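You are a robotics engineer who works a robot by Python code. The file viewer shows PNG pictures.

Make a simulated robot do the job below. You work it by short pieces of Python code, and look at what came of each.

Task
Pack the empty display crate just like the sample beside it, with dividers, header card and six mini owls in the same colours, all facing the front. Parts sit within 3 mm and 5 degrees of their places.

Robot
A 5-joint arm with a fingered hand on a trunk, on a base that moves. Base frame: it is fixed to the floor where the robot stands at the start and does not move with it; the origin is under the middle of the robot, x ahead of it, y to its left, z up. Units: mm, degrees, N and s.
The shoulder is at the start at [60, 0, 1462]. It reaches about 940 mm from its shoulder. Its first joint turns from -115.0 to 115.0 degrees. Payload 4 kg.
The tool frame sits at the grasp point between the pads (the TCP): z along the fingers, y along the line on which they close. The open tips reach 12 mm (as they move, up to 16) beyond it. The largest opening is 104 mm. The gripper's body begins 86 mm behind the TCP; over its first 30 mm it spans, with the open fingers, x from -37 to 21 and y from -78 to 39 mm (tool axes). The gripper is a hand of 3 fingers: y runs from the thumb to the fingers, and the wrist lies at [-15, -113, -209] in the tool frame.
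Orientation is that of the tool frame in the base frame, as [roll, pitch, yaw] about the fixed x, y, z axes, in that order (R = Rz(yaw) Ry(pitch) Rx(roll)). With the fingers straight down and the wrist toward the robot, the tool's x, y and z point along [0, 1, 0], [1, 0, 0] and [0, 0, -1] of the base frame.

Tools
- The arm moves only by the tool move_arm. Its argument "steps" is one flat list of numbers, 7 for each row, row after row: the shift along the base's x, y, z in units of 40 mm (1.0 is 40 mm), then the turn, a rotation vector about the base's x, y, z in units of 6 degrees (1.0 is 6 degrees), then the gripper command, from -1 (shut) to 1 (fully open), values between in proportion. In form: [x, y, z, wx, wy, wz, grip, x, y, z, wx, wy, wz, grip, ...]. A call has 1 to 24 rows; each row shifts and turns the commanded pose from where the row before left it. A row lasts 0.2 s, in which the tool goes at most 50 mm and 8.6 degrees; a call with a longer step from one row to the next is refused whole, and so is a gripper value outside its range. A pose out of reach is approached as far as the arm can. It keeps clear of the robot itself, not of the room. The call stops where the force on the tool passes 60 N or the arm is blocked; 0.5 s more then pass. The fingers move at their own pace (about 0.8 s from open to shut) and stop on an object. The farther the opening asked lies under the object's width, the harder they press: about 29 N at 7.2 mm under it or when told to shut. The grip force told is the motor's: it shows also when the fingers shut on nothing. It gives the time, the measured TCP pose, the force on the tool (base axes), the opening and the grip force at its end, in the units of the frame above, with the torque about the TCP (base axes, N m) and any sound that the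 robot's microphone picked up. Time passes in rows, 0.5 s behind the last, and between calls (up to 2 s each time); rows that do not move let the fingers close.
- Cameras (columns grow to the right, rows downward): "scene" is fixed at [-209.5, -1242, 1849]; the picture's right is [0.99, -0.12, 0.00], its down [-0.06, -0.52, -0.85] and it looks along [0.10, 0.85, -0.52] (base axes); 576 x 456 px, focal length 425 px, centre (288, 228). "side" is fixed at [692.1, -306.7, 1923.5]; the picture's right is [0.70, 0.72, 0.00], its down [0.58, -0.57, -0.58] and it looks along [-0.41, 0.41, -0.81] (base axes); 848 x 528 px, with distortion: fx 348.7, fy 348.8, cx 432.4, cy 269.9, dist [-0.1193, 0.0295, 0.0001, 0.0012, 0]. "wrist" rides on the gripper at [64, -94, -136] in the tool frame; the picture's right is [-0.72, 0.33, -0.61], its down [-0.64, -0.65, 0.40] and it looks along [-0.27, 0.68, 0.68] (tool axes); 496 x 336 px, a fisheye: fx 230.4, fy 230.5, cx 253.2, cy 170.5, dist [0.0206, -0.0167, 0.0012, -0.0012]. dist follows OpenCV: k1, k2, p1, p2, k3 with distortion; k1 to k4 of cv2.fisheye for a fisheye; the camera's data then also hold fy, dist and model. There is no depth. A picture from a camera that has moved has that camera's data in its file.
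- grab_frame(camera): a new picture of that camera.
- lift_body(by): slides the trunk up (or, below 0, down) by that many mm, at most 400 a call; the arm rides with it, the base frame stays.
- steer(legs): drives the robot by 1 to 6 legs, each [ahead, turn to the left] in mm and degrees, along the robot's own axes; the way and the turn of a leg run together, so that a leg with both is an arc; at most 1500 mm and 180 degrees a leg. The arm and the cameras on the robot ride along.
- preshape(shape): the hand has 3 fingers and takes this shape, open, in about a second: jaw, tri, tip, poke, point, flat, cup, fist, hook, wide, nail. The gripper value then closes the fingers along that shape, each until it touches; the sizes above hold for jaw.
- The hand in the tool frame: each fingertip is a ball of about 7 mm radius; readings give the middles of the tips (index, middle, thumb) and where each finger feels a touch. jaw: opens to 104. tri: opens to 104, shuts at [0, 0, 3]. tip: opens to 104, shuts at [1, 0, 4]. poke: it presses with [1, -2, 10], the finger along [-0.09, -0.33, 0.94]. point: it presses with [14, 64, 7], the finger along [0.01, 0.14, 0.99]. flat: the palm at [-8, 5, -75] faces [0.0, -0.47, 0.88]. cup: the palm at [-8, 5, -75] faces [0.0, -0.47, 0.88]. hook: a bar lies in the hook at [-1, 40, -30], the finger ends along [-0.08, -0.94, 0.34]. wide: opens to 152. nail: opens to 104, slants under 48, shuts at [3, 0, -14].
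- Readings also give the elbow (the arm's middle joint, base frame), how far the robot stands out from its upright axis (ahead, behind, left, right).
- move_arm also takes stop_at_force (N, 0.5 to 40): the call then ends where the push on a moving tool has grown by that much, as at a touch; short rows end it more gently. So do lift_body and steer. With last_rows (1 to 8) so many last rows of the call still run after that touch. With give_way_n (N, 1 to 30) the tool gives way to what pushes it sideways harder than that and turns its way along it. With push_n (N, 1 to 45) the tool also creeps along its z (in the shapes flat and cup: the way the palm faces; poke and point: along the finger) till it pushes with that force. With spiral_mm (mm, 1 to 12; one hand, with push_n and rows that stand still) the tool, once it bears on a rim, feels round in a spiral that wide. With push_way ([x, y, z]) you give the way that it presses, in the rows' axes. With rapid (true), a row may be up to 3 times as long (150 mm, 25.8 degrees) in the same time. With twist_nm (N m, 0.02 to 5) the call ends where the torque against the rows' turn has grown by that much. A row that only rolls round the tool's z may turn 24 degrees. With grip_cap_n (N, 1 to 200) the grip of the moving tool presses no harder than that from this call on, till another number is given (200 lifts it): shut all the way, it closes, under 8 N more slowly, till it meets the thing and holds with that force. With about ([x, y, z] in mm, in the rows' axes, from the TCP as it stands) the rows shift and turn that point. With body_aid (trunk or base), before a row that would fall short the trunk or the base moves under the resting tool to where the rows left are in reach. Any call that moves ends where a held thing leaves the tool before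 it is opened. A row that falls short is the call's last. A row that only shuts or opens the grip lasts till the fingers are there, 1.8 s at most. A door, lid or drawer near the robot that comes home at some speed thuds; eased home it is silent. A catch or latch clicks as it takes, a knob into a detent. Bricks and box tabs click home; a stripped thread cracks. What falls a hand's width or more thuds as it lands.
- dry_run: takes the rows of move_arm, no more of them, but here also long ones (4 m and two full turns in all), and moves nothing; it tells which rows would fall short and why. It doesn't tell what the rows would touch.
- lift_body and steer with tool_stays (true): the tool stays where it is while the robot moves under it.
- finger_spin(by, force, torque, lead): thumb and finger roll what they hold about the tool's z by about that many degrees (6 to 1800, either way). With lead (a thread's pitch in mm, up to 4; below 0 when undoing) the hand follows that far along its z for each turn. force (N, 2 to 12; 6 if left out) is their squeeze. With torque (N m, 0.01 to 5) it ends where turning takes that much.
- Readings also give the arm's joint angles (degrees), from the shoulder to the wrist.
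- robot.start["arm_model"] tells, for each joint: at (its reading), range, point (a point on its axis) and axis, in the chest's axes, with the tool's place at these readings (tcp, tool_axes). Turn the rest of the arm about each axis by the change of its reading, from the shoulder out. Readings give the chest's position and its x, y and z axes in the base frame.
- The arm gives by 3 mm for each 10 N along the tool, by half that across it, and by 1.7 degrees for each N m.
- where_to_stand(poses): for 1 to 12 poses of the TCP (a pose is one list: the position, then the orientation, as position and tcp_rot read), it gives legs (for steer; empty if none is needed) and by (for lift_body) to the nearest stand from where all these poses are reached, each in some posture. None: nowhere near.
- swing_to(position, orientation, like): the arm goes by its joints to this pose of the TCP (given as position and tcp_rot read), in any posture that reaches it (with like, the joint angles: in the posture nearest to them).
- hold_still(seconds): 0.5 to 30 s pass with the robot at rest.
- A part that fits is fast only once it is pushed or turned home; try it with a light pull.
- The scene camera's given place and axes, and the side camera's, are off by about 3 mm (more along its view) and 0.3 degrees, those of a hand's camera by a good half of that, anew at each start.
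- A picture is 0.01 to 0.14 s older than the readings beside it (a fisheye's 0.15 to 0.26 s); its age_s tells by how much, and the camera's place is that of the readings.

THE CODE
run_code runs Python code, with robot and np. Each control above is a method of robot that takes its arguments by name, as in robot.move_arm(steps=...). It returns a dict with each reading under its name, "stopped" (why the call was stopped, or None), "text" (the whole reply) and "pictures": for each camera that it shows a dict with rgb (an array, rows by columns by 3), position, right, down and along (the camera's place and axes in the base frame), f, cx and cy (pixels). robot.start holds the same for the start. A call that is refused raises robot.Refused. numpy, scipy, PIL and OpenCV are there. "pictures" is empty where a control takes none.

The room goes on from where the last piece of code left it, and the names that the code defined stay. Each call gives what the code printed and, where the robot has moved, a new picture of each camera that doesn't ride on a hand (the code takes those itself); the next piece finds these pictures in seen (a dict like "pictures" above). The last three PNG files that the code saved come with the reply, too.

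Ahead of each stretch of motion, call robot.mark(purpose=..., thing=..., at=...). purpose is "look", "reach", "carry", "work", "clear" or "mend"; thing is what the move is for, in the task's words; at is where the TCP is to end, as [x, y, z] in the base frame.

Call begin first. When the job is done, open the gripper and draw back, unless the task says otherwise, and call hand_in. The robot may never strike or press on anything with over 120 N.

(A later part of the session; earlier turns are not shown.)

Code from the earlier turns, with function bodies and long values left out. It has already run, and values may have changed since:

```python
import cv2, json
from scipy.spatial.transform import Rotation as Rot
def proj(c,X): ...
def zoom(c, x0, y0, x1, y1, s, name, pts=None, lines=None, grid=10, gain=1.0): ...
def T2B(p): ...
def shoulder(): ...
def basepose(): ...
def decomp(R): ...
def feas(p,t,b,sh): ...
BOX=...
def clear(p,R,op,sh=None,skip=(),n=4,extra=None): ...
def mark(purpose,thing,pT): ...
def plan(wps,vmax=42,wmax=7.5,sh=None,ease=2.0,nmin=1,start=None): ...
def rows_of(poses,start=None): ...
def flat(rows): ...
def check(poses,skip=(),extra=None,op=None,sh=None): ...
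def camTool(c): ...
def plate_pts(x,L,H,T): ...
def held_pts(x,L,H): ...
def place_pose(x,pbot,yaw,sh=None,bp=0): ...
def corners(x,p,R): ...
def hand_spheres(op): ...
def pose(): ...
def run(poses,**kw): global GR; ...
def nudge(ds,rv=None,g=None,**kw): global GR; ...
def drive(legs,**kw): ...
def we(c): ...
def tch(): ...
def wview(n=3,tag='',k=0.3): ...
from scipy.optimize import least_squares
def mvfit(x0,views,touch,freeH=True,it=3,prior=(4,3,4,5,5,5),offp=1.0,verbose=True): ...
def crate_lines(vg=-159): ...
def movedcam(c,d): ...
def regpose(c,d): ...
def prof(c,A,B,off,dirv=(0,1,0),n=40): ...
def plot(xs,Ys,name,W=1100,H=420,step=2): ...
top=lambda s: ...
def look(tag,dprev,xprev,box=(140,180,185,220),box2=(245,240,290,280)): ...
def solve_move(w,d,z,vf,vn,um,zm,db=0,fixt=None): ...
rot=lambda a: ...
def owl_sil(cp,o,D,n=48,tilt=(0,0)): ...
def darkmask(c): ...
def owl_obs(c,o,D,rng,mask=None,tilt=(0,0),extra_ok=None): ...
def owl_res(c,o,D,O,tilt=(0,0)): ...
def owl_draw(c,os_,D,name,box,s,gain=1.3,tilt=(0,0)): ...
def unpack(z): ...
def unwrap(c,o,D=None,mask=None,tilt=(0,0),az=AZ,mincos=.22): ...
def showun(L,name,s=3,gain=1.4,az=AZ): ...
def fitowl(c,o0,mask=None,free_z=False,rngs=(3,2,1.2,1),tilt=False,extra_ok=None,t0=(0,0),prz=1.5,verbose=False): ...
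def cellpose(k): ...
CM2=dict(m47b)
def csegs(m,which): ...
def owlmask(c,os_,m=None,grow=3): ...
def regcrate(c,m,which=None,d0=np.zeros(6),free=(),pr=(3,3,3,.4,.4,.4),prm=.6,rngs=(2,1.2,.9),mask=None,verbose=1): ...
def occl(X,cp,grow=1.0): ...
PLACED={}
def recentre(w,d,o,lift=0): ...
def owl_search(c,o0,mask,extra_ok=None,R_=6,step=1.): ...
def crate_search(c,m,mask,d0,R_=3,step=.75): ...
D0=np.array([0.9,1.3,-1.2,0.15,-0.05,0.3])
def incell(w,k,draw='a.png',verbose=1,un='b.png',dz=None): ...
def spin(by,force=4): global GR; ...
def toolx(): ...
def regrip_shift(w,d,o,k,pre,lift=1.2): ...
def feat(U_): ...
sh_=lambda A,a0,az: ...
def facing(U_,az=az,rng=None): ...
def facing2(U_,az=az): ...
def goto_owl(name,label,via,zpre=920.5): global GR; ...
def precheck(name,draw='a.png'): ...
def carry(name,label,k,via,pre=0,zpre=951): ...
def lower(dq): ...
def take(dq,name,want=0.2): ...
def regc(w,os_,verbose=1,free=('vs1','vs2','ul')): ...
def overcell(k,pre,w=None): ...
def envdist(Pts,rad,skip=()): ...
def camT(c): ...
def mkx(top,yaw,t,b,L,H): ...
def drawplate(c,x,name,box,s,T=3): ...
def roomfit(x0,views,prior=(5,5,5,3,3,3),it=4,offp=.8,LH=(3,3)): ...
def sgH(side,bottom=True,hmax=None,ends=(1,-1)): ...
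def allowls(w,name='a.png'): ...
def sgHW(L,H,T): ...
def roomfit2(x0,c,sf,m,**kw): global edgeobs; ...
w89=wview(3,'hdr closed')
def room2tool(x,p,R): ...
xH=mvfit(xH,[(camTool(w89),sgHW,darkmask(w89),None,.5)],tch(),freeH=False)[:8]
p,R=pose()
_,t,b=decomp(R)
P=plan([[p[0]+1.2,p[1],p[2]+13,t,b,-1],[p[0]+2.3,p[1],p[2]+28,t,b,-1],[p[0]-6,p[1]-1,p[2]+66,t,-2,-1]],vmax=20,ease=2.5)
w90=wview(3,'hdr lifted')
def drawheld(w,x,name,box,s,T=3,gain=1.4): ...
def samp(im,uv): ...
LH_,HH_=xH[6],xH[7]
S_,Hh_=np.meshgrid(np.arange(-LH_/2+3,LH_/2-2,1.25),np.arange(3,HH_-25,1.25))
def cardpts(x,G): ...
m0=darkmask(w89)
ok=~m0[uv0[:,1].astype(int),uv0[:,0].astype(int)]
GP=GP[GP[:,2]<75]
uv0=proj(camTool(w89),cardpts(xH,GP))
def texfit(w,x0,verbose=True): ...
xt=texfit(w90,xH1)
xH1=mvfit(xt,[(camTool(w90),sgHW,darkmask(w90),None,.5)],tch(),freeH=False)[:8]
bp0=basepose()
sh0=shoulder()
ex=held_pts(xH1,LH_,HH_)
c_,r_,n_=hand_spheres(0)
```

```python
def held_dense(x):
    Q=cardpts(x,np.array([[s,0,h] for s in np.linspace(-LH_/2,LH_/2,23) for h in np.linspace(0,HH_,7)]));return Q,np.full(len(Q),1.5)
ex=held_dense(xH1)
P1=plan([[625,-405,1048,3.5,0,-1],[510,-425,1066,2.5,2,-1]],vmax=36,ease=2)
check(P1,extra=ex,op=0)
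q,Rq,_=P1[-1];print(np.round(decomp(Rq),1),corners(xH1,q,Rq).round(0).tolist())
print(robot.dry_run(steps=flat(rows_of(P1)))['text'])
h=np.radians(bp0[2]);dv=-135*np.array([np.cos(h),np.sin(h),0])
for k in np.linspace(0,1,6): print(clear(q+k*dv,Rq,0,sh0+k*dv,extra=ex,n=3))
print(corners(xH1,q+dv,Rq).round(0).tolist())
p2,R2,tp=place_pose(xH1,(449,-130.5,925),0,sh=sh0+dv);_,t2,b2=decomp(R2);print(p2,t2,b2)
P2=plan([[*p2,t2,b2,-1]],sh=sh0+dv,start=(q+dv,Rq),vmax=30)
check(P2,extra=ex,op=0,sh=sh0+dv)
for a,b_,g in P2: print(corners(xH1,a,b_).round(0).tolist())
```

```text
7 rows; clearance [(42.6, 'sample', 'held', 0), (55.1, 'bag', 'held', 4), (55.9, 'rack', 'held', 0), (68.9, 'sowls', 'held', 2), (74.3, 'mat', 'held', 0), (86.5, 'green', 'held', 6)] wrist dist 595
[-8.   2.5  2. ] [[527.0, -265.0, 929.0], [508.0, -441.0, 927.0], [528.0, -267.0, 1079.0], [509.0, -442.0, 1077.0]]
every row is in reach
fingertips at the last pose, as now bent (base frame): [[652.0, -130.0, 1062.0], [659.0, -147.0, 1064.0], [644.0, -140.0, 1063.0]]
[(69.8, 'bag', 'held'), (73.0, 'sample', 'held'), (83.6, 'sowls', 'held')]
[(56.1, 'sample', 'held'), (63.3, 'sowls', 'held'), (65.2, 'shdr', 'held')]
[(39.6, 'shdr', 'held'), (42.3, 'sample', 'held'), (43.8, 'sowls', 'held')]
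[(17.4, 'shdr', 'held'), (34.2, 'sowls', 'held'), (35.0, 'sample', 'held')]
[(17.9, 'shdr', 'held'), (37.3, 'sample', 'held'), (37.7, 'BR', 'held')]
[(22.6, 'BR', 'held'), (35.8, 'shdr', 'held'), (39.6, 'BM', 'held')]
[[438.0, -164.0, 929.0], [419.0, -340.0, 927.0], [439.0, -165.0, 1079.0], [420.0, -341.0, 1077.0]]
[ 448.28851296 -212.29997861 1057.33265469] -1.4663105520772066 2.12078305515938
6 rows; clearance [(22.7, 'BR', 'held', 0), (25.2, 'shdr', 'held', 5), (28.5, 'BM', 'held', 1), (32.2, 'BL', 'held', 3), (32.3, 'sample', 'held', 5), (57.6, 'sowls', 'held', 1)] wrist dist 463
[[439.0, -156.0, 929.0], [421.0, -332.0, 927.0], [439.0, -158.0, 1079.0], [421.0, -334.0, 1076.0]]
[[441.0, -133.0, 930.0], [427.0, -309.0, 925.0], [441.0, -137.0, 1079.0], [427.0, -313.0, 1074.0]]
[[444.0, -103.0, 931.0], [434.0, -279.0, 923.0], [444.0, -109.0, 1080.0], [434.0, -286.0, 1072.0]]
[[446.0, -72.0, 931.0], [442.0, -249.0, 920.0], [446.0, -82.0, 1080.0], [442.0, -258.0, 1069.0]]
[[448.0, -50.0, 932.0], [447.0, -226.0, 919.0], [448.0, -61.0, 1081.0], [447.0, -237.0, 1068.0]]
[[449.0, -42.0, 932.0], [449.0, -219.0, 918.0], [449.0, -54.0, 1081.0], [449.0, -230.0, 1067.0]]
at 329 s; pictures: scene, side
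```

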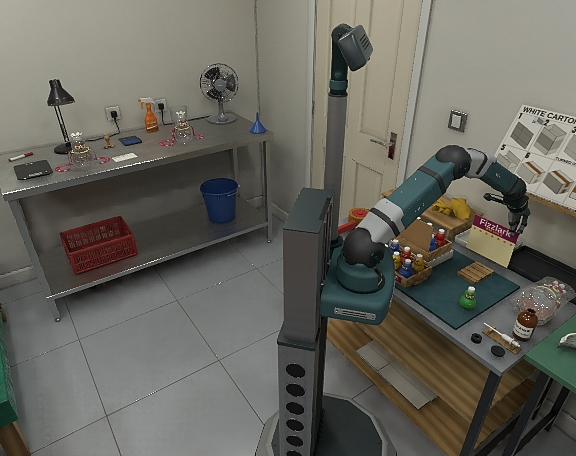

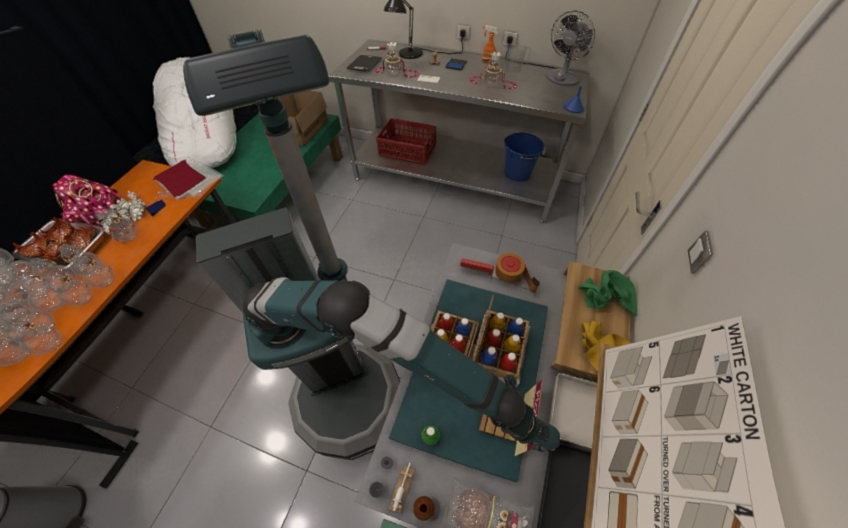

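```python
P1=plan([[625,-408,1048,3.5,0,-1],[503,-440,1066,2.5,2,-1]],vmax=36,ease=2)
check(P1,extra=ex,op=0)
mark('carry','header card',[449,-212,1057])
r=run(P1)
w91=wview(3,'hdr front')
xH2=texfit(w91,xH1)
q,Rq=pose();ex=held_dense(xH2);print(corners(xH2,q,Rq).round(0).tolist())
cl=[clear(q+k*dv,Rq,0,sh0+k*dv,extra=ex,n=1)[0] for k in np.linspace(0,1,12)];print(min(cl))
if min(cl)[0]>18 and abs(xH2[4]-xH1[4])<2:
    r=drive([[-135,0]])
    w92=wview(3,'hdr after drive');xH3=texfit(w92,xH2)
    drawheld(w92,xH3,'a.png',(0,0,496,336),2)
```

```text
7 rows; clearance [(43.0, 'sample', 'held', 0), (47.0, 'bag', 'held', 4), (56.2, 'rack', 'held', 0), (71.9, 'sowls', 'held', 1), (72.5, 'bottle', 'held', 6), (74.6, 'mat', 'held', 0)] wrist dist 595
t 330.3 p [ 503.2 -440.3 1066.8] est [ 503.1 -440.1 1066.2] ytb [-9.71  2.5   2.  ] F [-1.5  0.6  0.2] w 0.2 gf 24.1 stop None
   [[6.6, 6.2, 4.1], [-10.0, 7.6, 3.6], [0.6, -4.3, 3.0]] [[6.8, 1.6, 3.8], [-10.5, 2.4, 3.9], [0.8, 0.8, 3.2]] []
tex [ 69.7    0.69 -15.37   3.19   3.85  -0.81] rms 5.87
[[526.0, -280.0, 932.0], [499.0, -454.0, 928.0], [529.0, -283.0, 1081.0], [501.0, -458.0, 1077.0]]
(23.4, 'shdr', 'held')
t 332.1 p [ 414.1 -338.8 1066.3] est [ 414.1 -338.8 1066.3] ytb [-9.62  2.4   1.9 ] F [ 0.   0.1 -1.1] w 0.2 gf 24.1 stop None
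  base [-168.8 -182.2  -48.7] [-130.5 -228.  1189.1] [[6.6, 6.2, 4.1], [-10.0, 7.6, 3.6], [0.6, -4.3, 3.0]] [[7.3, 2.3, 3.5], [-10.4, 2.3, 4.0], [0.2, -0.3, 2.6]]
tex [ 69.68   0.62 -15.44   3.23   3.89  -0.86] rms 4.58
at 332 s; pictures: scene, side, a.png
```

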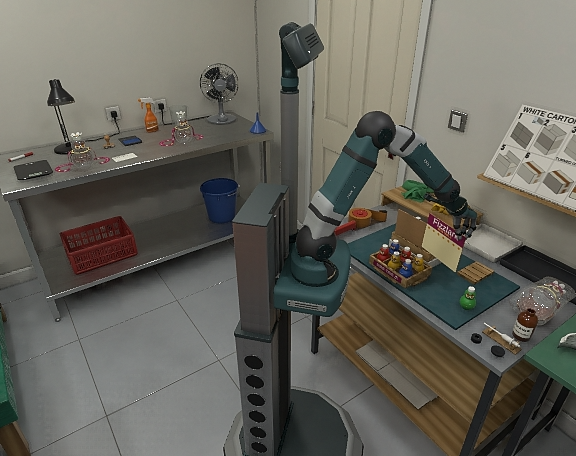

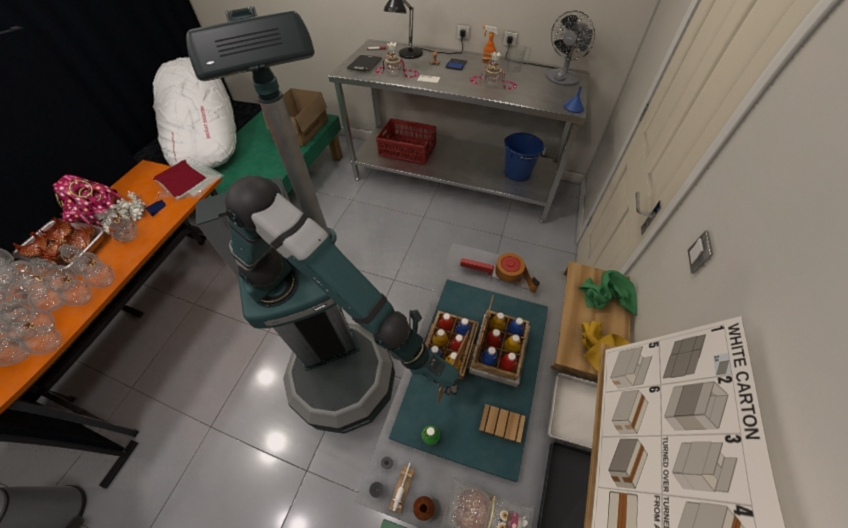

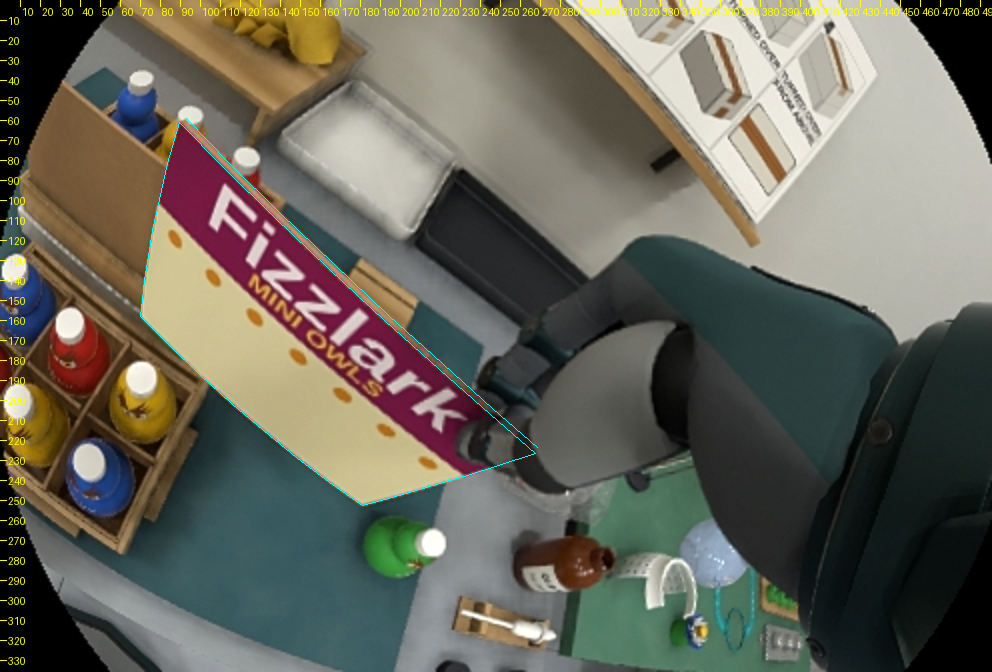

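```python
def cardmask(w,x,grow=3):
    m=np.zeros((336,496),np.uint8);L,H=LH_/2+grow,HH_+grow
    E=np.array([[s,0,-grow] for s in np.linspace(-L,L,12)]+[[L,0,h] for h in np.linspace(-grow,H,12)]+[[s,0,H] for s in np.linspace(L,-L,12)]+[[-L,0,h] for h in np.linspace(H,-grow,12)])
    cv2.fillPoly(m,[np.round(proj(camTool(w),cardpts(x,E))).astype(np.int32)],1);return m>0
def regc2(w,x,d0=None,R_=5.25,verbose=1,free=()):
    c=we(w);hm=darkmask(w)|cardmask(w,x);Dc=D0+[-.7,1.7,-.3,0,0,0] if d0 is None else d0
    mk=owlmask(movedcam(c,Dc),list(PLACED.values()),hm,grow=4)
    d=crate_search(c,CM2,mk,Dc,R_=R_)
    mk=owlmask(movedcam(c,d),list(PLACED.values()),hm,grow=3)
    d,m=regcrate(c,CM2,d0=d,mask=mk,rngs=(1.1,.8,.8),verbose=verbose,free=free,pr=(5,5,3,.25,.25,.4),prm=.4)
    return d
def drawcrate(w,d,name,box,s,x=None,gain=1.7,which=None):
    L=[[T2B(a),T2B(b)] for a,b in csegs(CM2,which).values()]
    zoom(movedcam(we(w),d),*box,s,name,lines=L,gain=gain)
print(D0)
d92=regc2(w92,xH3,R_=7.5);drawcrate(w92,d92,'a.png',(0,110,130,290),6)
print(regpose(w92,d92)[0]-w92['pose'][0])
xH3=mvfit(xH3,[(camTool(w92),sgHW,darkmask(w92),None,.5)],tch(),freeH=False)[:8]
```

```text
[ 0.9   1.3  -1.2   0.15 -0.05  0.3 ]
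d [-0.12  0.98  0.13  0.2  -0.1   0.33] {} 166 med 0.1
[ 0.60406915  1.94285561 -0.01272395]
z [ 69.83   0.59 -15.46   3.24   3.77  -0.75 176.82 149.37  -0.    -0.  ]
   0 [(172, -0.11, 0.21), (190, 0.11, 0.11), (93, -0.02, 0.13), (27, 0.07, 0.06), (27, -0.04, 0.06), (54, 0.05, 0.15)]
at 332 s; pictures: a.png
```

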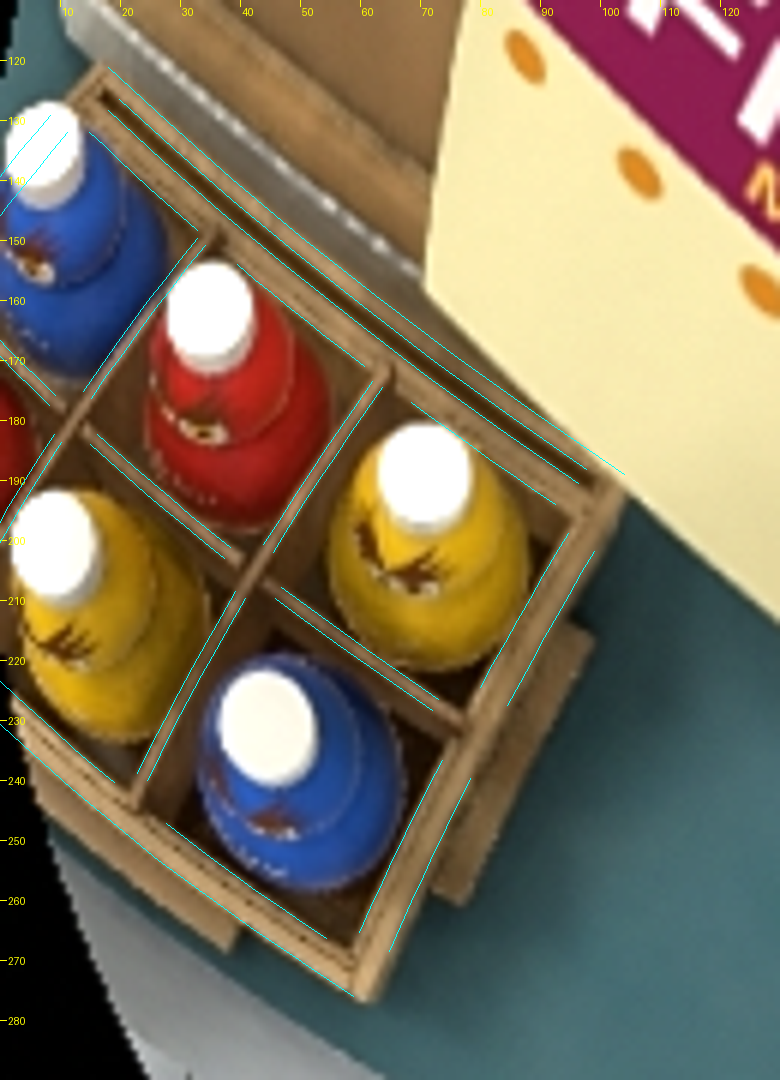

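```python
ex=held_dense(xH3);off=np.array([.6,1.9,0])
pa,Ra,tp=place_pose(xH3,np.array([449.,-142,918])-off,-.3);_,ta,ba=decomp(Ra)
pb,Rb,tp=place_pose(xH3,np.array([451.,-129.5,873])-off,-.3);_,tb,bb=decomp(Rb);print(pa,ta,ba,pb,tb,bb,tp)
P2=plan([[*pa,ta,ba,-1],[*pb,tb,bb,-1]],vmax=28,ease=2.5)
check(P2,extra=ex,op=0)
for a,b_,g in P2: print(corners(xH3,a,b_).round(0).tolist())
print(robot.dry_run(steps=flat(rows_of(P2)))['text'])
```

```text
[ 447.21150207 -223.66135642 1051.46876365] -0.07899901188584818 3.209665618780109 [ 449.20150648 -213.07035567 1005.30916066] -0.9032608004344628 3.1969409166023404 -4.647049943772478
9 rows; clearance [(10.9, 's1in', 'held', 8), (12.3, 'crB', 'held', 8), (12.3, 'crR', 'held', 8), (15.6, 's2in', 'held', 8), (16.4, 'BR', 'held', 8), (17.9, 'sample', 'held', 7)] wrist dist 457
[[437.0, -173.0, 932.0], [411.0, -348.0, 927.0], [440.0, -177.0, 1081.0], [414.0, -352.0, 1077.0]]
[[439.0, -157.0, 932.0], [416.0, -332.0, 927.0], [441.0, -162.0, 1082.0], [419.0, -337.0, 1076.0]]
[[441.0, -131.0, 933.0], [425.0, -307.0, 926.0], [443.0, -137.0, 1082.0], [427.0, -312.0, 1075.0]]
[[444.0, -105.0, 932.0], [434.0, -281.0, 924.0], [445.0, -112.0, 1081.0], [434.0, -288.0, 1073.0]]
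[[446.0, -79.0, 930.0], [442.0, -256.0, 920.0], [447.0, -87.0, 1079.0], [442.0, -264.0, 1069.0]]
[[449.0, -54.0, 923.0], [448.0, -231.0, 911.0], [449.0, -64.0, 1072.0], [448.0, -241.0, 1060.0]]
[[450.0, -46.0, 900.0], [450.0, -222.0, 886.0], [450.0, -57.0, 1049.0], [450.0, -233.0, 1035.0]]
[[451.0, -44.0, 885.0], [450.0, -220.0, 871.0], [451.0, -56.0, 1034.0], [450.0, -232.0, 1020.0]]
[[451.0, -43.0, 880.0], [450.0, -220.0, 866.0], [451.0, -55.0, 1029.0], [450.0, -232.0, 1015.0]]
every row is in reach
fingertips at the last pose, as now bent (base frame): [[499.0, 30.0, 1002.0], [508.0, 15.0, 1002.0], [492.0, 19.0, 1002.0]]
at 332 s; pictures: scene, side
```

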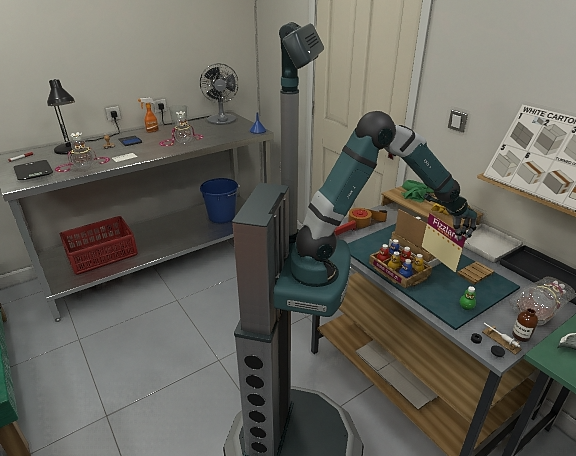

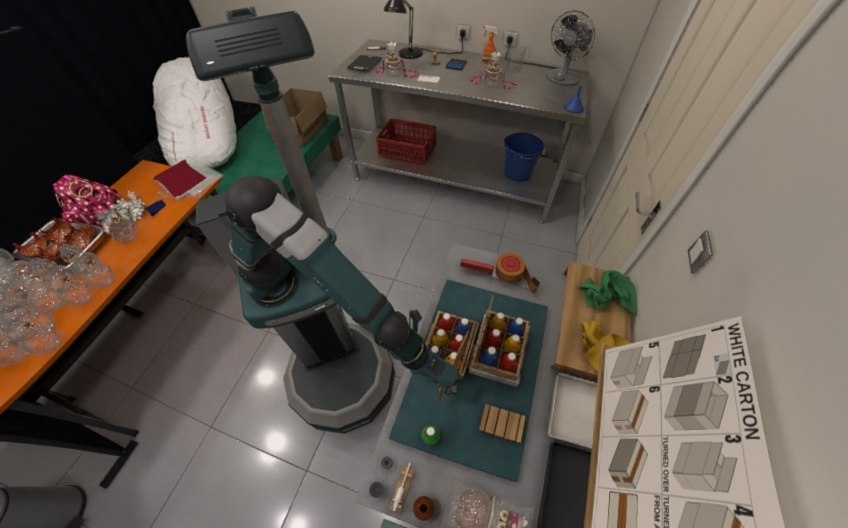

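```python
pb,Rb,tp=place_pose(xH3,np.array([451.3,-129.,873])-off,-.3);_,tb,bb=decomp(Rb)
P2=plan([[*pa,ta,ba,-1],[*pb,tb,bb,-1]],vmax=28,ease=2.5);P2.append(P2[-1])
mark('carry','header card',pb)
r=run(P2)
w93=wview(4,'hdr above slot');xH4=texfit(w93,xH3);xH4=mvfit(xH4,[(camTool(w93),sgHW,darkmask(w93),None,.5)],tch(),freeH=False)[:8]
d93=regc2(w93,xH4,d0=d92,R_=3.75);drawcrate(w93,d93,'a.png',(30,130,220,320),5)
p_,R_=regpose(w93,d93);print(p_-w93['pose'][0]);print(corners(xH4,p_,R_).round(1))
drawheld(w93,xH4,'b.png',(50,45,270,265),4)
```

```text
t 334.6 p [ 449.1 -211.8 1004.2] est [ 449.4 -212.4 1005. ] ytb [-0.84 -0.7   3.4 ] F [-0.1 -0.5 -1. ] w 0.2 gf 24.0 stop None
   [[4.6, 6.0, 4.4], [-9.3, 6.5, 2.9], [0.4, -5.2, 4.0]] [[5.1, 1.7, 3.3], [-9.9, 1.6, 3.0], [-0.8, -0.7, 3.6]] []
tex [ 69.3    3.24 -13.5    3.24   2.18   1.58] rms 3.57
z [ 69.37   3.26 -13.55   3.21   2.14   1.59 176.82 149.37  -0.    -0.  ]
   0 [(170, -0.08, 0.09), (185, 0.08, 0.09), (92, -0.01, 0.14), (27, 0.12, 0.06), (27, -0.0, 0.17), (54, 0.01, 0.1)]
d [-1.64  2.36 -0.26 -0.   -0.35  0.35] {} 215 med 0.15
[-0.44457028  2.97444705  0.34605378]
[[ 456.8  -44.5  875.7]
 [ 450.1 -221.   866.5]
 [ 455.5  -52.3 1024.9]
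 [ 448.9 -228.8 1015.6]]
at 335 s; pictures: scene, side, a.png, b.png
```

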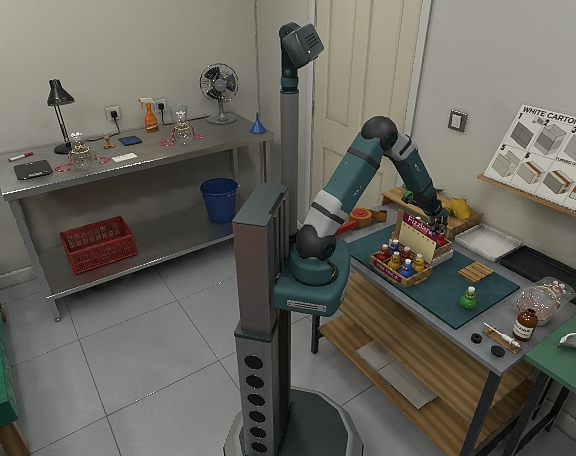

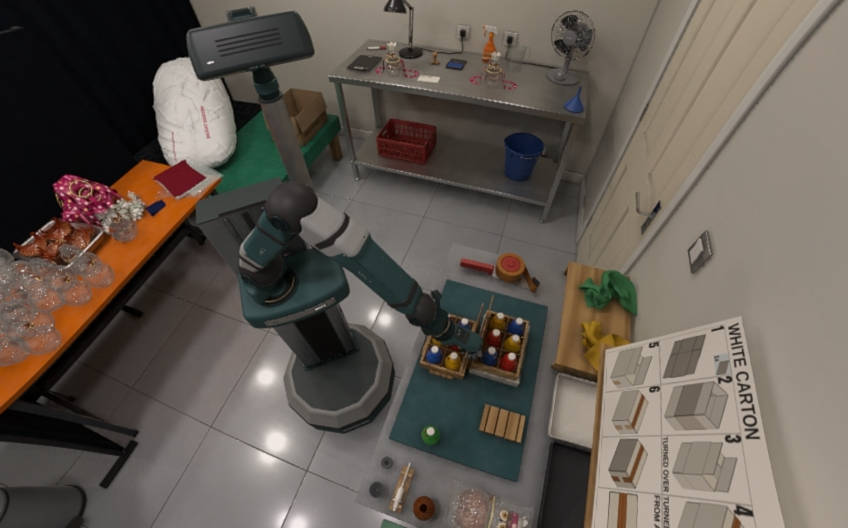

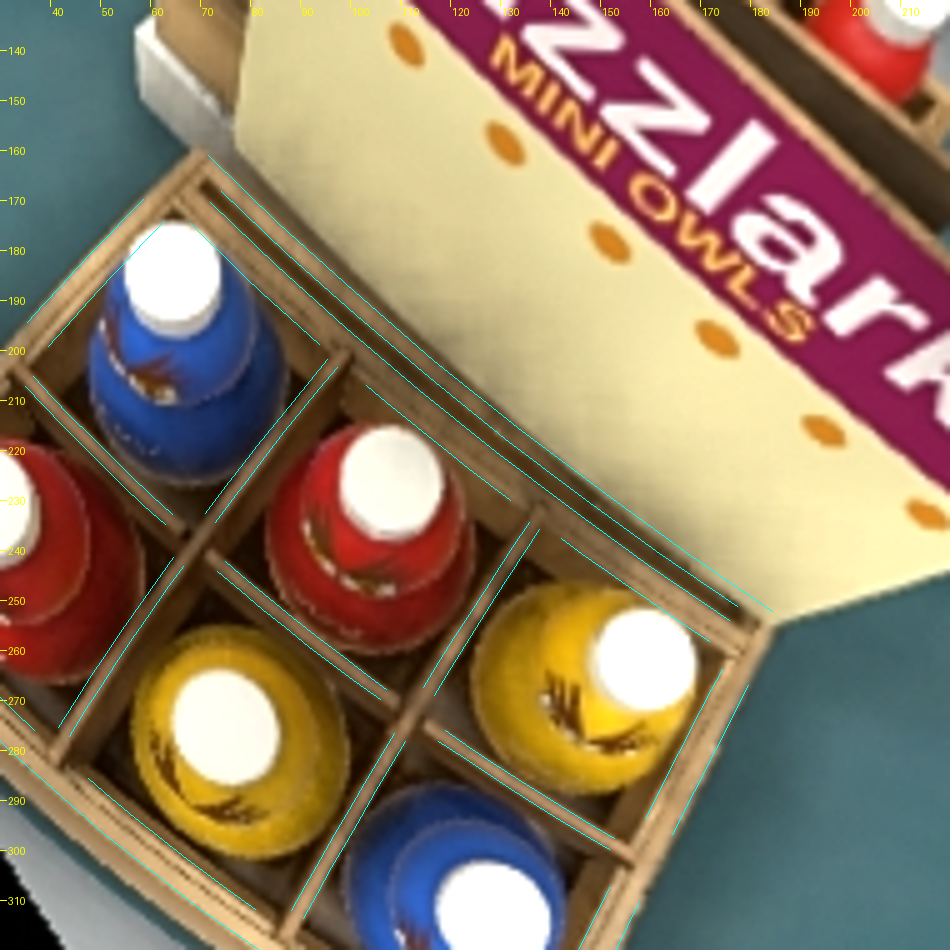

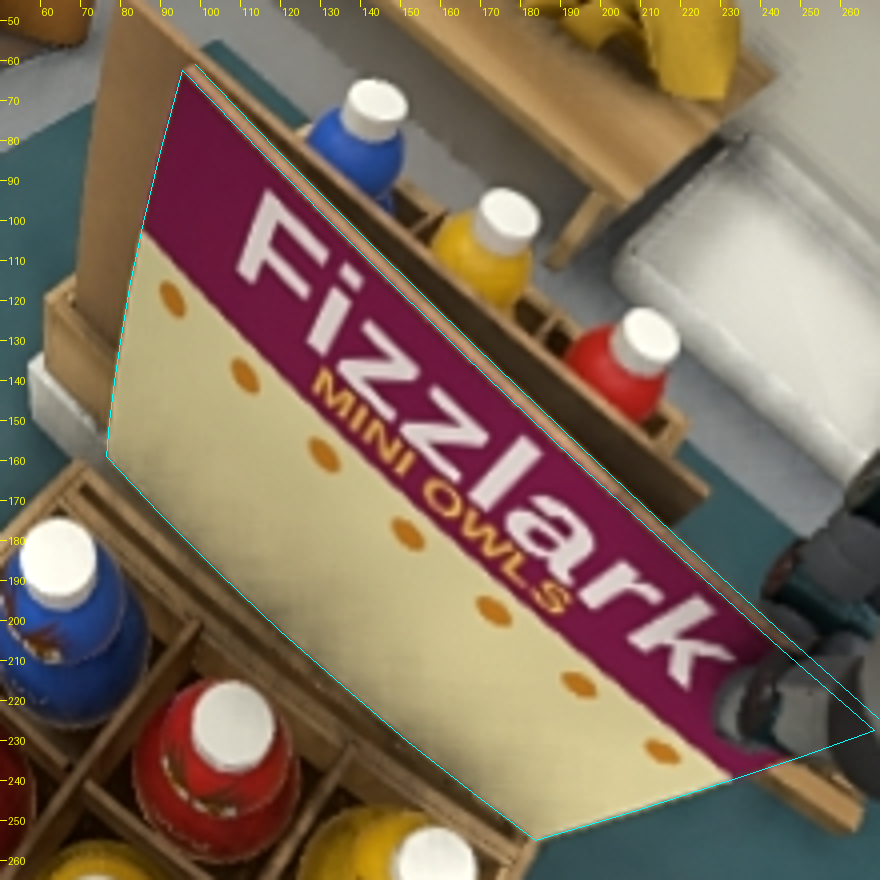

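```python
cr=movedcam(we(w93),d93)
def onplane_u(c,uv,u):
    f=lambda q:proj(c,T2B([u,q[0],q[1]]))-uv
    return least_squares(f,[-180,1000]).x
L=[[T2B([475.7,-6+2.5,1006]),T2B([475.7,-183,1006]),T2B([475.7,-183,890])],[T2B([478.7,-6+2.5,1006]),T2B([478.7,-183,1006])]]
zoom(cr,195,140,245,190,16,'a.png',lines=L,grid=5,gain=1.8)
for u in(474,475.7,477,478.7): print(u,onplane_u(cr,np.array([227.3,167.8]),u))
print(solve_move(w93,d93,xH4,-39.6,-216.4,451.8,860))
print(robot.start['arm_model'])
```

```text
474 [-178.97550838 1010.43323235]
475.7 [-179.41160773 1008.71363825]
477 [-179.74509547 1007.39865454]
478.7 [-180.18119482 1005.67906045]
move [ 2.26  8.66 -8.87  1.71] [[450.5, -39.6, 862.0], [453.1, -216.4, 858.0]]
[ 2.26021133  8.65598676 -8.87346406  1.70789674]
{'at': [32.53, 92.95, 0.0, 137.43, 0.0, -115.17, 2.79], 'range': [[-112.0, 112.0], [-18.0, 155.0], [0.0, 0.0], [2.0, 147.0], [0.0, 0.0], [-115.0, 115.0], [-172.0, 172.0]], 'point': [[60.0, 0.0, -99.9], [60.0, 0.0, 0.1], [145.7, -54.7, -5.2], [344.1, -181.2, -54.7], [290.5, -147.0, -155.9], [133.9, -47.1, -309.7], [187.3, -81.2, -339.5]], 'axis': [[0.0, 0.0, -1.0], [0.5377, 0.8432, 0.0], [0.0, 0.0, 0.0], [0.5377, 0.8432, 0.0], [0.0, 0.0, 0.0], [0.5377, 0.8432, 0.0], [0.7628, -0.4864, -0.426]], 'slides': [False, False, False, False, False, False, False], 'tcp': [310.1, -139.6, -441.1], 'tool_axes': [[0.5545, 0.831, 0.0441], [0.7247, -0.5083, 0.4653], [0.4091, -0.2261, -0.884]]}
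at 335 s; pictures: a.png
```

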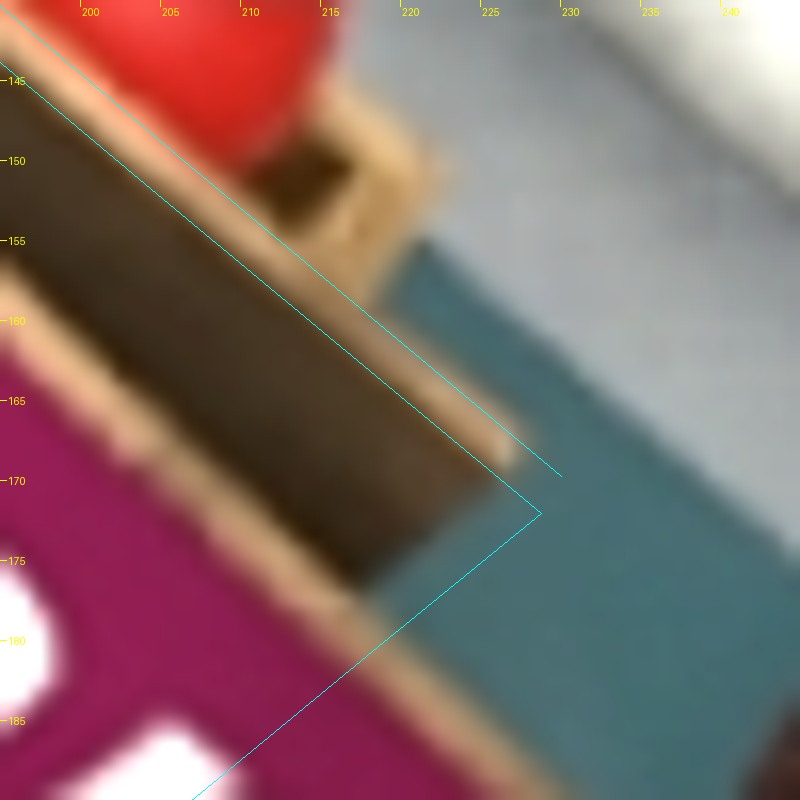

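```python
BOX['shdr']=(475.5,479,-180,-2,810.0,1007)
def hsolve(w,d,x,vr,zr,ur=451.8,ul=451.8,lean=0,verbose=True):
    p_,R_=regpose(w,d);p,R=pose();_,t,b=decomp(R);sh=shoulder();R0=feas(p,t,b,sh)[0]
    def PR(q): return p_+q[:3],feas(p+q[:3],t+q[3],b+q[4],sh)[0]@R0.T@R_
    def f(q):
        c=corners(x,*PR(q));return [c[0][0]-ul,c[1][0]-ur,c[1][1]-vr,c[1][2]-zr,c[3][0]-c[1][0]-lean]
    q=least_squares(f,np.zeros(5)).x;pp,RR=PR(q)
    if verbose: print('move',q.round(2),corners(x,pp,RR).round(1).tolist(),'at depth',clear(pp+[0,0,817.5-zr],RR,0,n=1))
    return q
q=hsolve(w93,d93,xH4,-216.6,854.5)
r=nudge([q[:3]*.5,q[:3]*.5,[0,0,0]],rv=[q[3:]*.5,q[3:]*.5,(0,0)])
def hlook(tag,x,d,box=(55,145,205,285),s=6):
    w=wview(4,tag);x=texfit(w,x,verbose=False);x=mvfit(x,[(camTool(w),sgHW,darkmask(w),None,.5)],tch(),freeH=False,verbose=False)[:8];print('x',x.round(2))
    d=regc2(w,x,d0=d,R_=2.25);p_,R_=regpose(w,d);print('reg-est',(p_-w['pose'][0]).round(1),'corners',corners(x,p_,R_).round(1).tolist())
    zoom(w,*box,s,'b.png',gain=1.9);drawcrate(w,d,'a.png',box,s);return w,x,d
w94,xH5,d94=hlook('hdr at rim',xH4,d93)
```

```text
move [  2.12   7.13 -12.21   1.15  -0.39] [[451.8, -39.9, 860.2], [451.8, -216.6, 854.5], [451.8, -44.7, 1009.5], [451.8, -221.4, 1003.8]] at depth [(4.3, 'shdr', 'finger')]
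t 335.5 p [ 452.3 -206.2  993.8] est [ 451.8 -205.7  993.2] ytb [1.22 0.5  2.8 ] F [-0.2  0.3 -0.2] w 0.2 gf 24.1 stop None
   [[4.6, 6.0, 4.4], [-9.3, 6.5, 2.9], [0.4, -5.2, 4.0]] [[5.2, 2.4, 2.7], [-10.0, 2.7, 3.2], [0.6, -0.7, 2.9]] []
x [ 69.15   3.25 -13.59   3.13   2.21   1.55 176.82 149.37]
d [-1.66  3.81  0.69 -0.23 -0.32  0.26] {} 173 med 0.14
reg-est [-0.6  3.7  1.5] corners [[452.1, -40.0, 860.9], [451.8, -216.7, 856.0], [452.2, -44.2, 1010.3], [451.9, -220.9, 1005.3]]
at 336 s; pictures: scene, side, b.png, a.png
```

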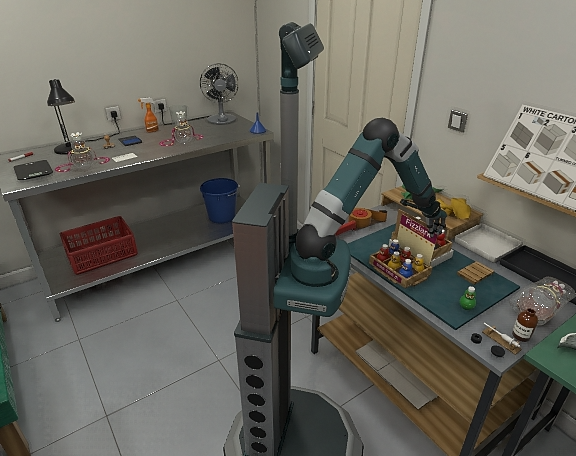

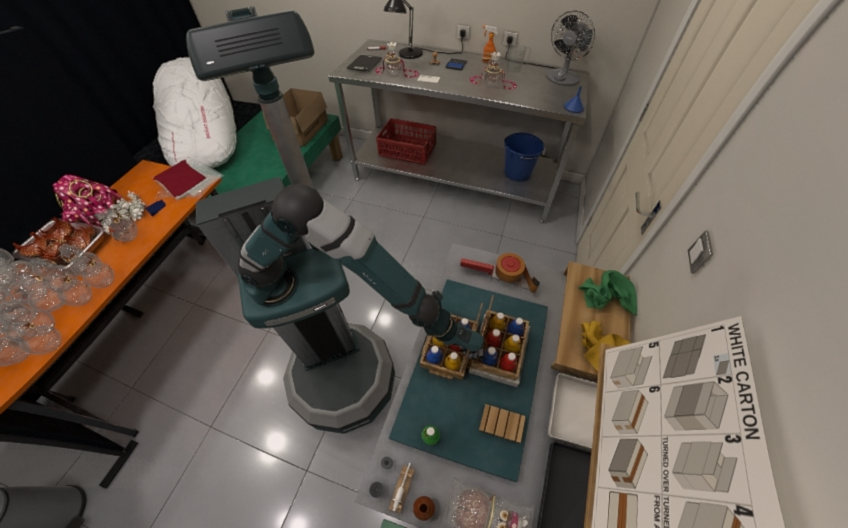

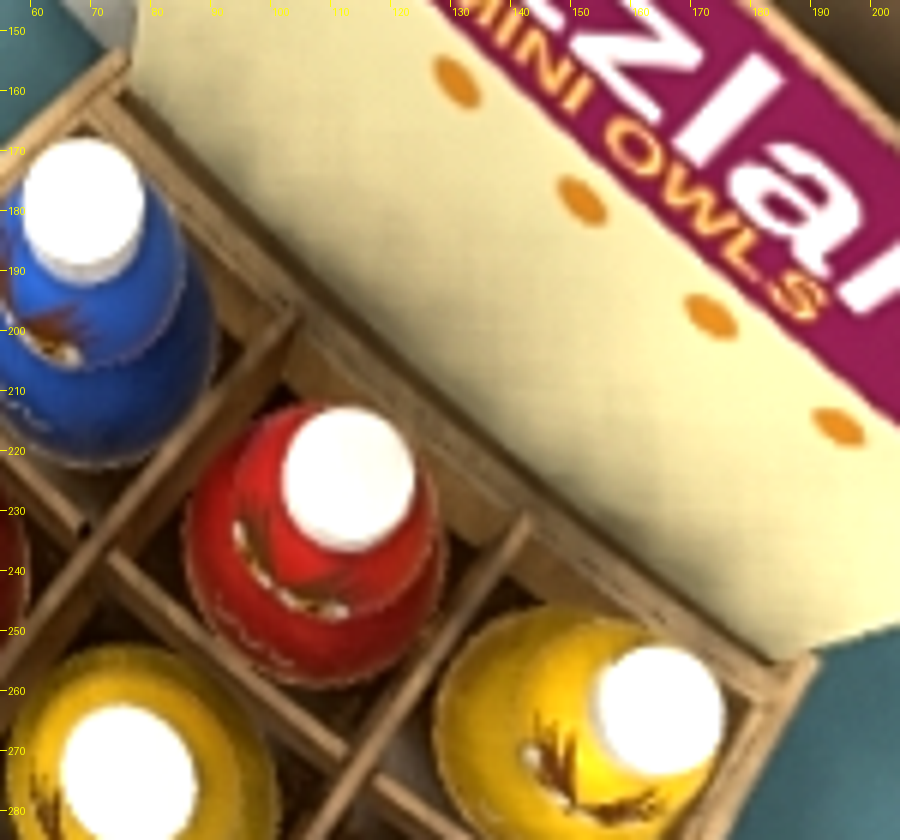

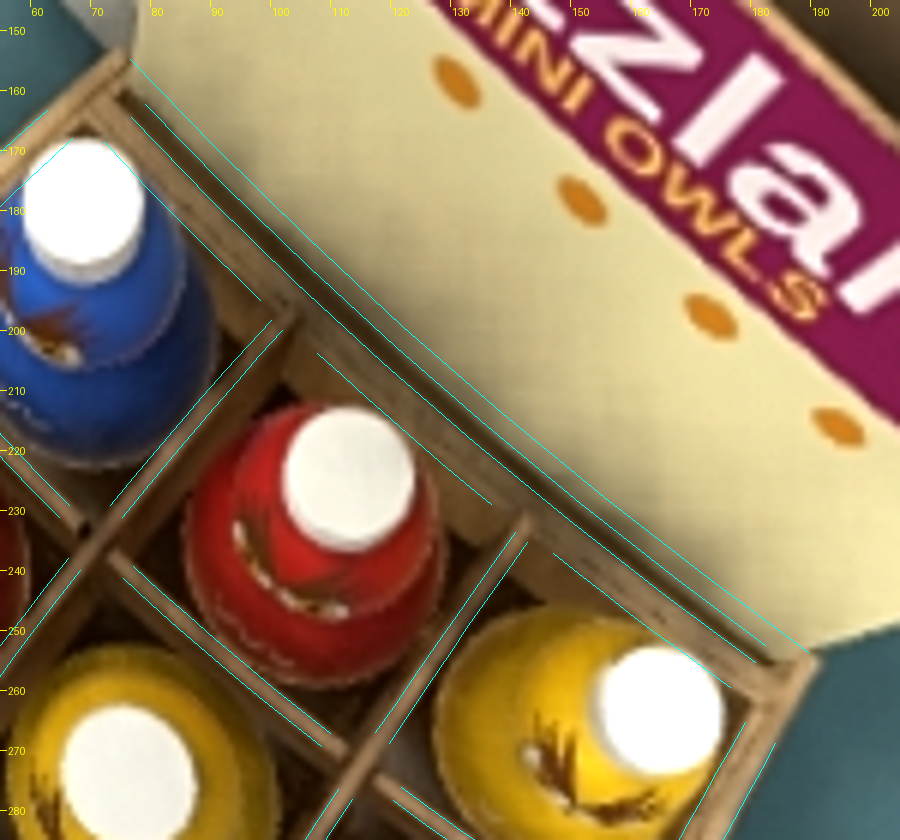

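```python
mark('carry','header card',pose()[0]+[0,0,-38])
r=nudge([[0,0,-3]]*5+[[0,0,0]],stop_at_force=2.5)
w95,xH6,d95=hlook('hdr entering',xH5,d94)
```

```text
t 336.9 p [ 452.4 -206.2  976.8] est [ 452.  -205.8  977.9] ytb [1.11 0.3  2.8 ] F [-0.7  1.  -0.9] w 0.2 gf 24.0 stop None
   [[4.6, 6.0, 4.4], [-9.3, 6.5, 2.9], [0.4, -5.2, 4.0]] [[5.2, 1.8, 2.8], [-10.5, 2.0, 3.0], [0.1, -1.2, 2.8]] []
x [ 69.74   3.21 -13.69   3.82   2.12   1.64 176.82 149.37]
d [-0.86  3.74  0.83 -0.16 -0.26  0.17] {} 130 med 0.18
reg-est [-0.1  3.7  1.5] corners [[451.4, -39.5, 845.6], [450.6, -216.2, 840.6], [453.5, -43.7, 994.9], [452.7, -220.5, 989.9]]
at 337 s; pictures: scene, side, b.png, a.png
```

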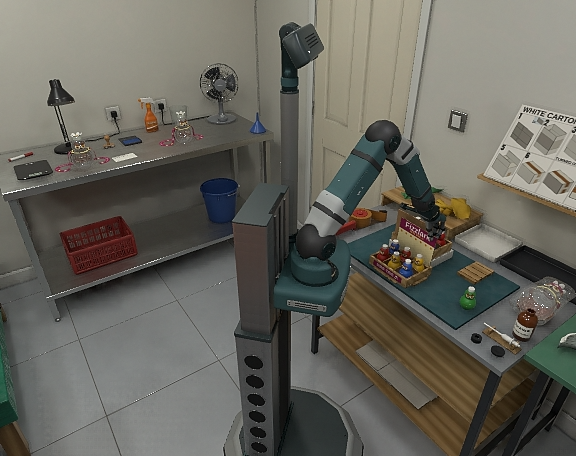

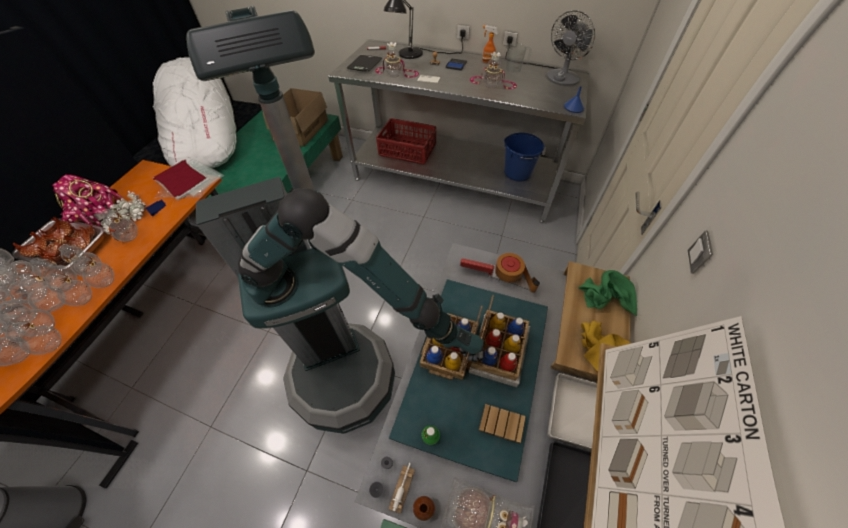

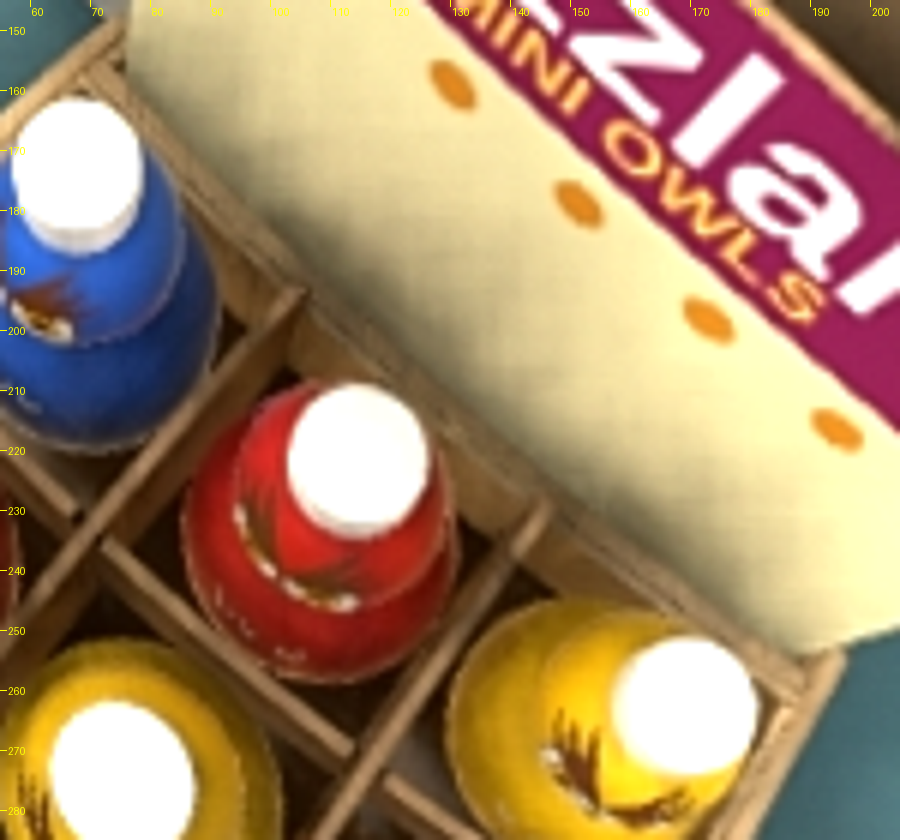

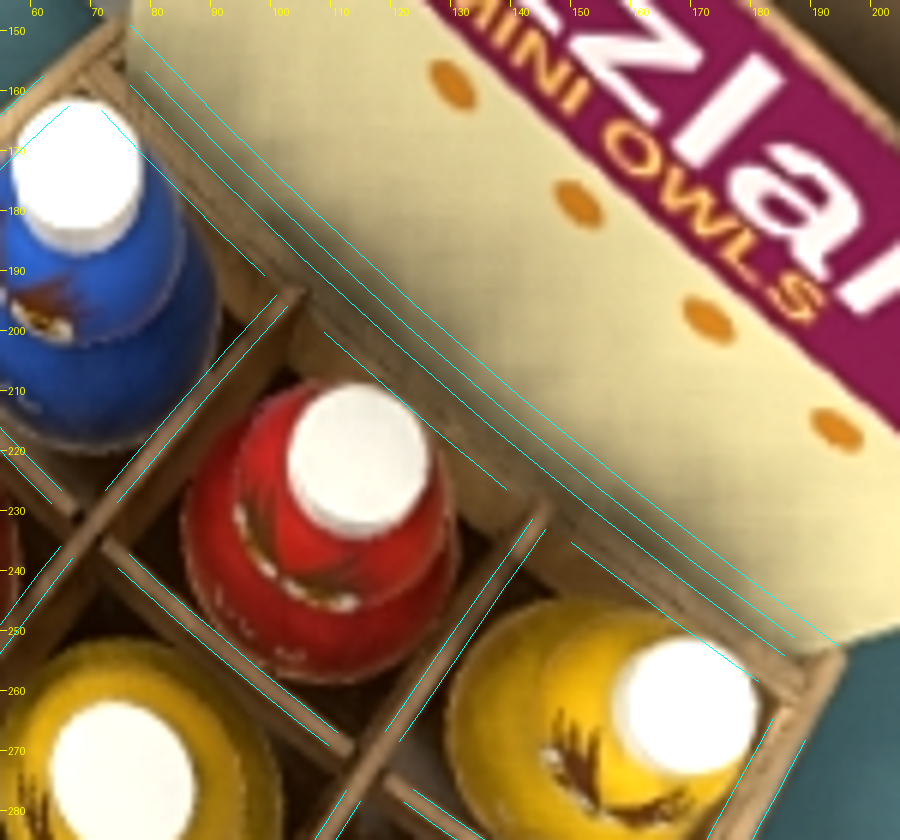

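```python
r=nudge([[-.1,0,-4]]*4+[[0,0,-3]]*2+[[0,0,-2]]*3+[[0,0,0]],stop_at_force=4)
def sgTop(L,H,T): return [((L/2-4,T/2,0),(-40,T/2,0)),((L/2-4,-T/2,0),(-55,-T/2,0)),((L/2,-T/2,4),(L/2,-T/2,80)),((-L/2,-T/2,30),(-L/2,-T/2,H-40))]
def hlook(tag,x,d,box=(55,45,275,295),s=4):
    w=wview(4,tag);x=texfit(w,x,verbose=False);x=mvfit(x,[(camTool(w),sgTop,darkmask(w),None,.5)],tch(),freeH=False,verbose=False)[:8];print('x',x.round(2))
    d=regc2(w,x,d0=d,R_=2.25);p_,R_=regpose(w,d);print('reg-est',(p_-w['pose'][0]).round(1),'corners',corners(x,p_,R_).round(1).tolist())
    zoom(w,*box,s,'b.png',gain=1.7);drawcrate(w,d,'a.png',(20,130,220,330),4);return w,x,d
w96,xH7,d96=hlook('hdr down',xH6,d95)
```

```text
t 338.9 p [ 452.5 -205.4  959.7] est [ 452.5 -205.4  959.7] ytb [1.12 0.3  2.9 ] F [0.1 0.8 1. ] w 0.2 gf 24.0 stop stopped in row 7: the force on the tool changed by as much as was asked; the commanded pose now lies on the row's line, as far along as the tool got
   [[4.6, 6.0, 4.4], [-9.3, 6.5, 2.9], [0.4, -5.2, 4.0]] [[4.9, 1.8, 2.9], [-10.3, 1.4, 3.1], [-0.5, -1.1, 3.2]] ["stopped in row 7: the force on the tool changed by as much as was asked; the commanded pose now lies on the row's line, as far along as the tool got"]
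x [ 69.13   3.33 -13.35   4.61   2.1    1.29 176.82 149.37]
d [-0.79  3.48 -0.5  -0.13 -0.33  0.24] {} 108 med 0.22
reg-est [0.2 3.6 0.2] corners [[449.7, -39.5, 826.2], [450.0, -216.2, 821.0], [453.5, -43.8, 975.5], [453.8, -220.6, 970.3]]
at 339 s; pictures: scene, side, b.png, a.png
```

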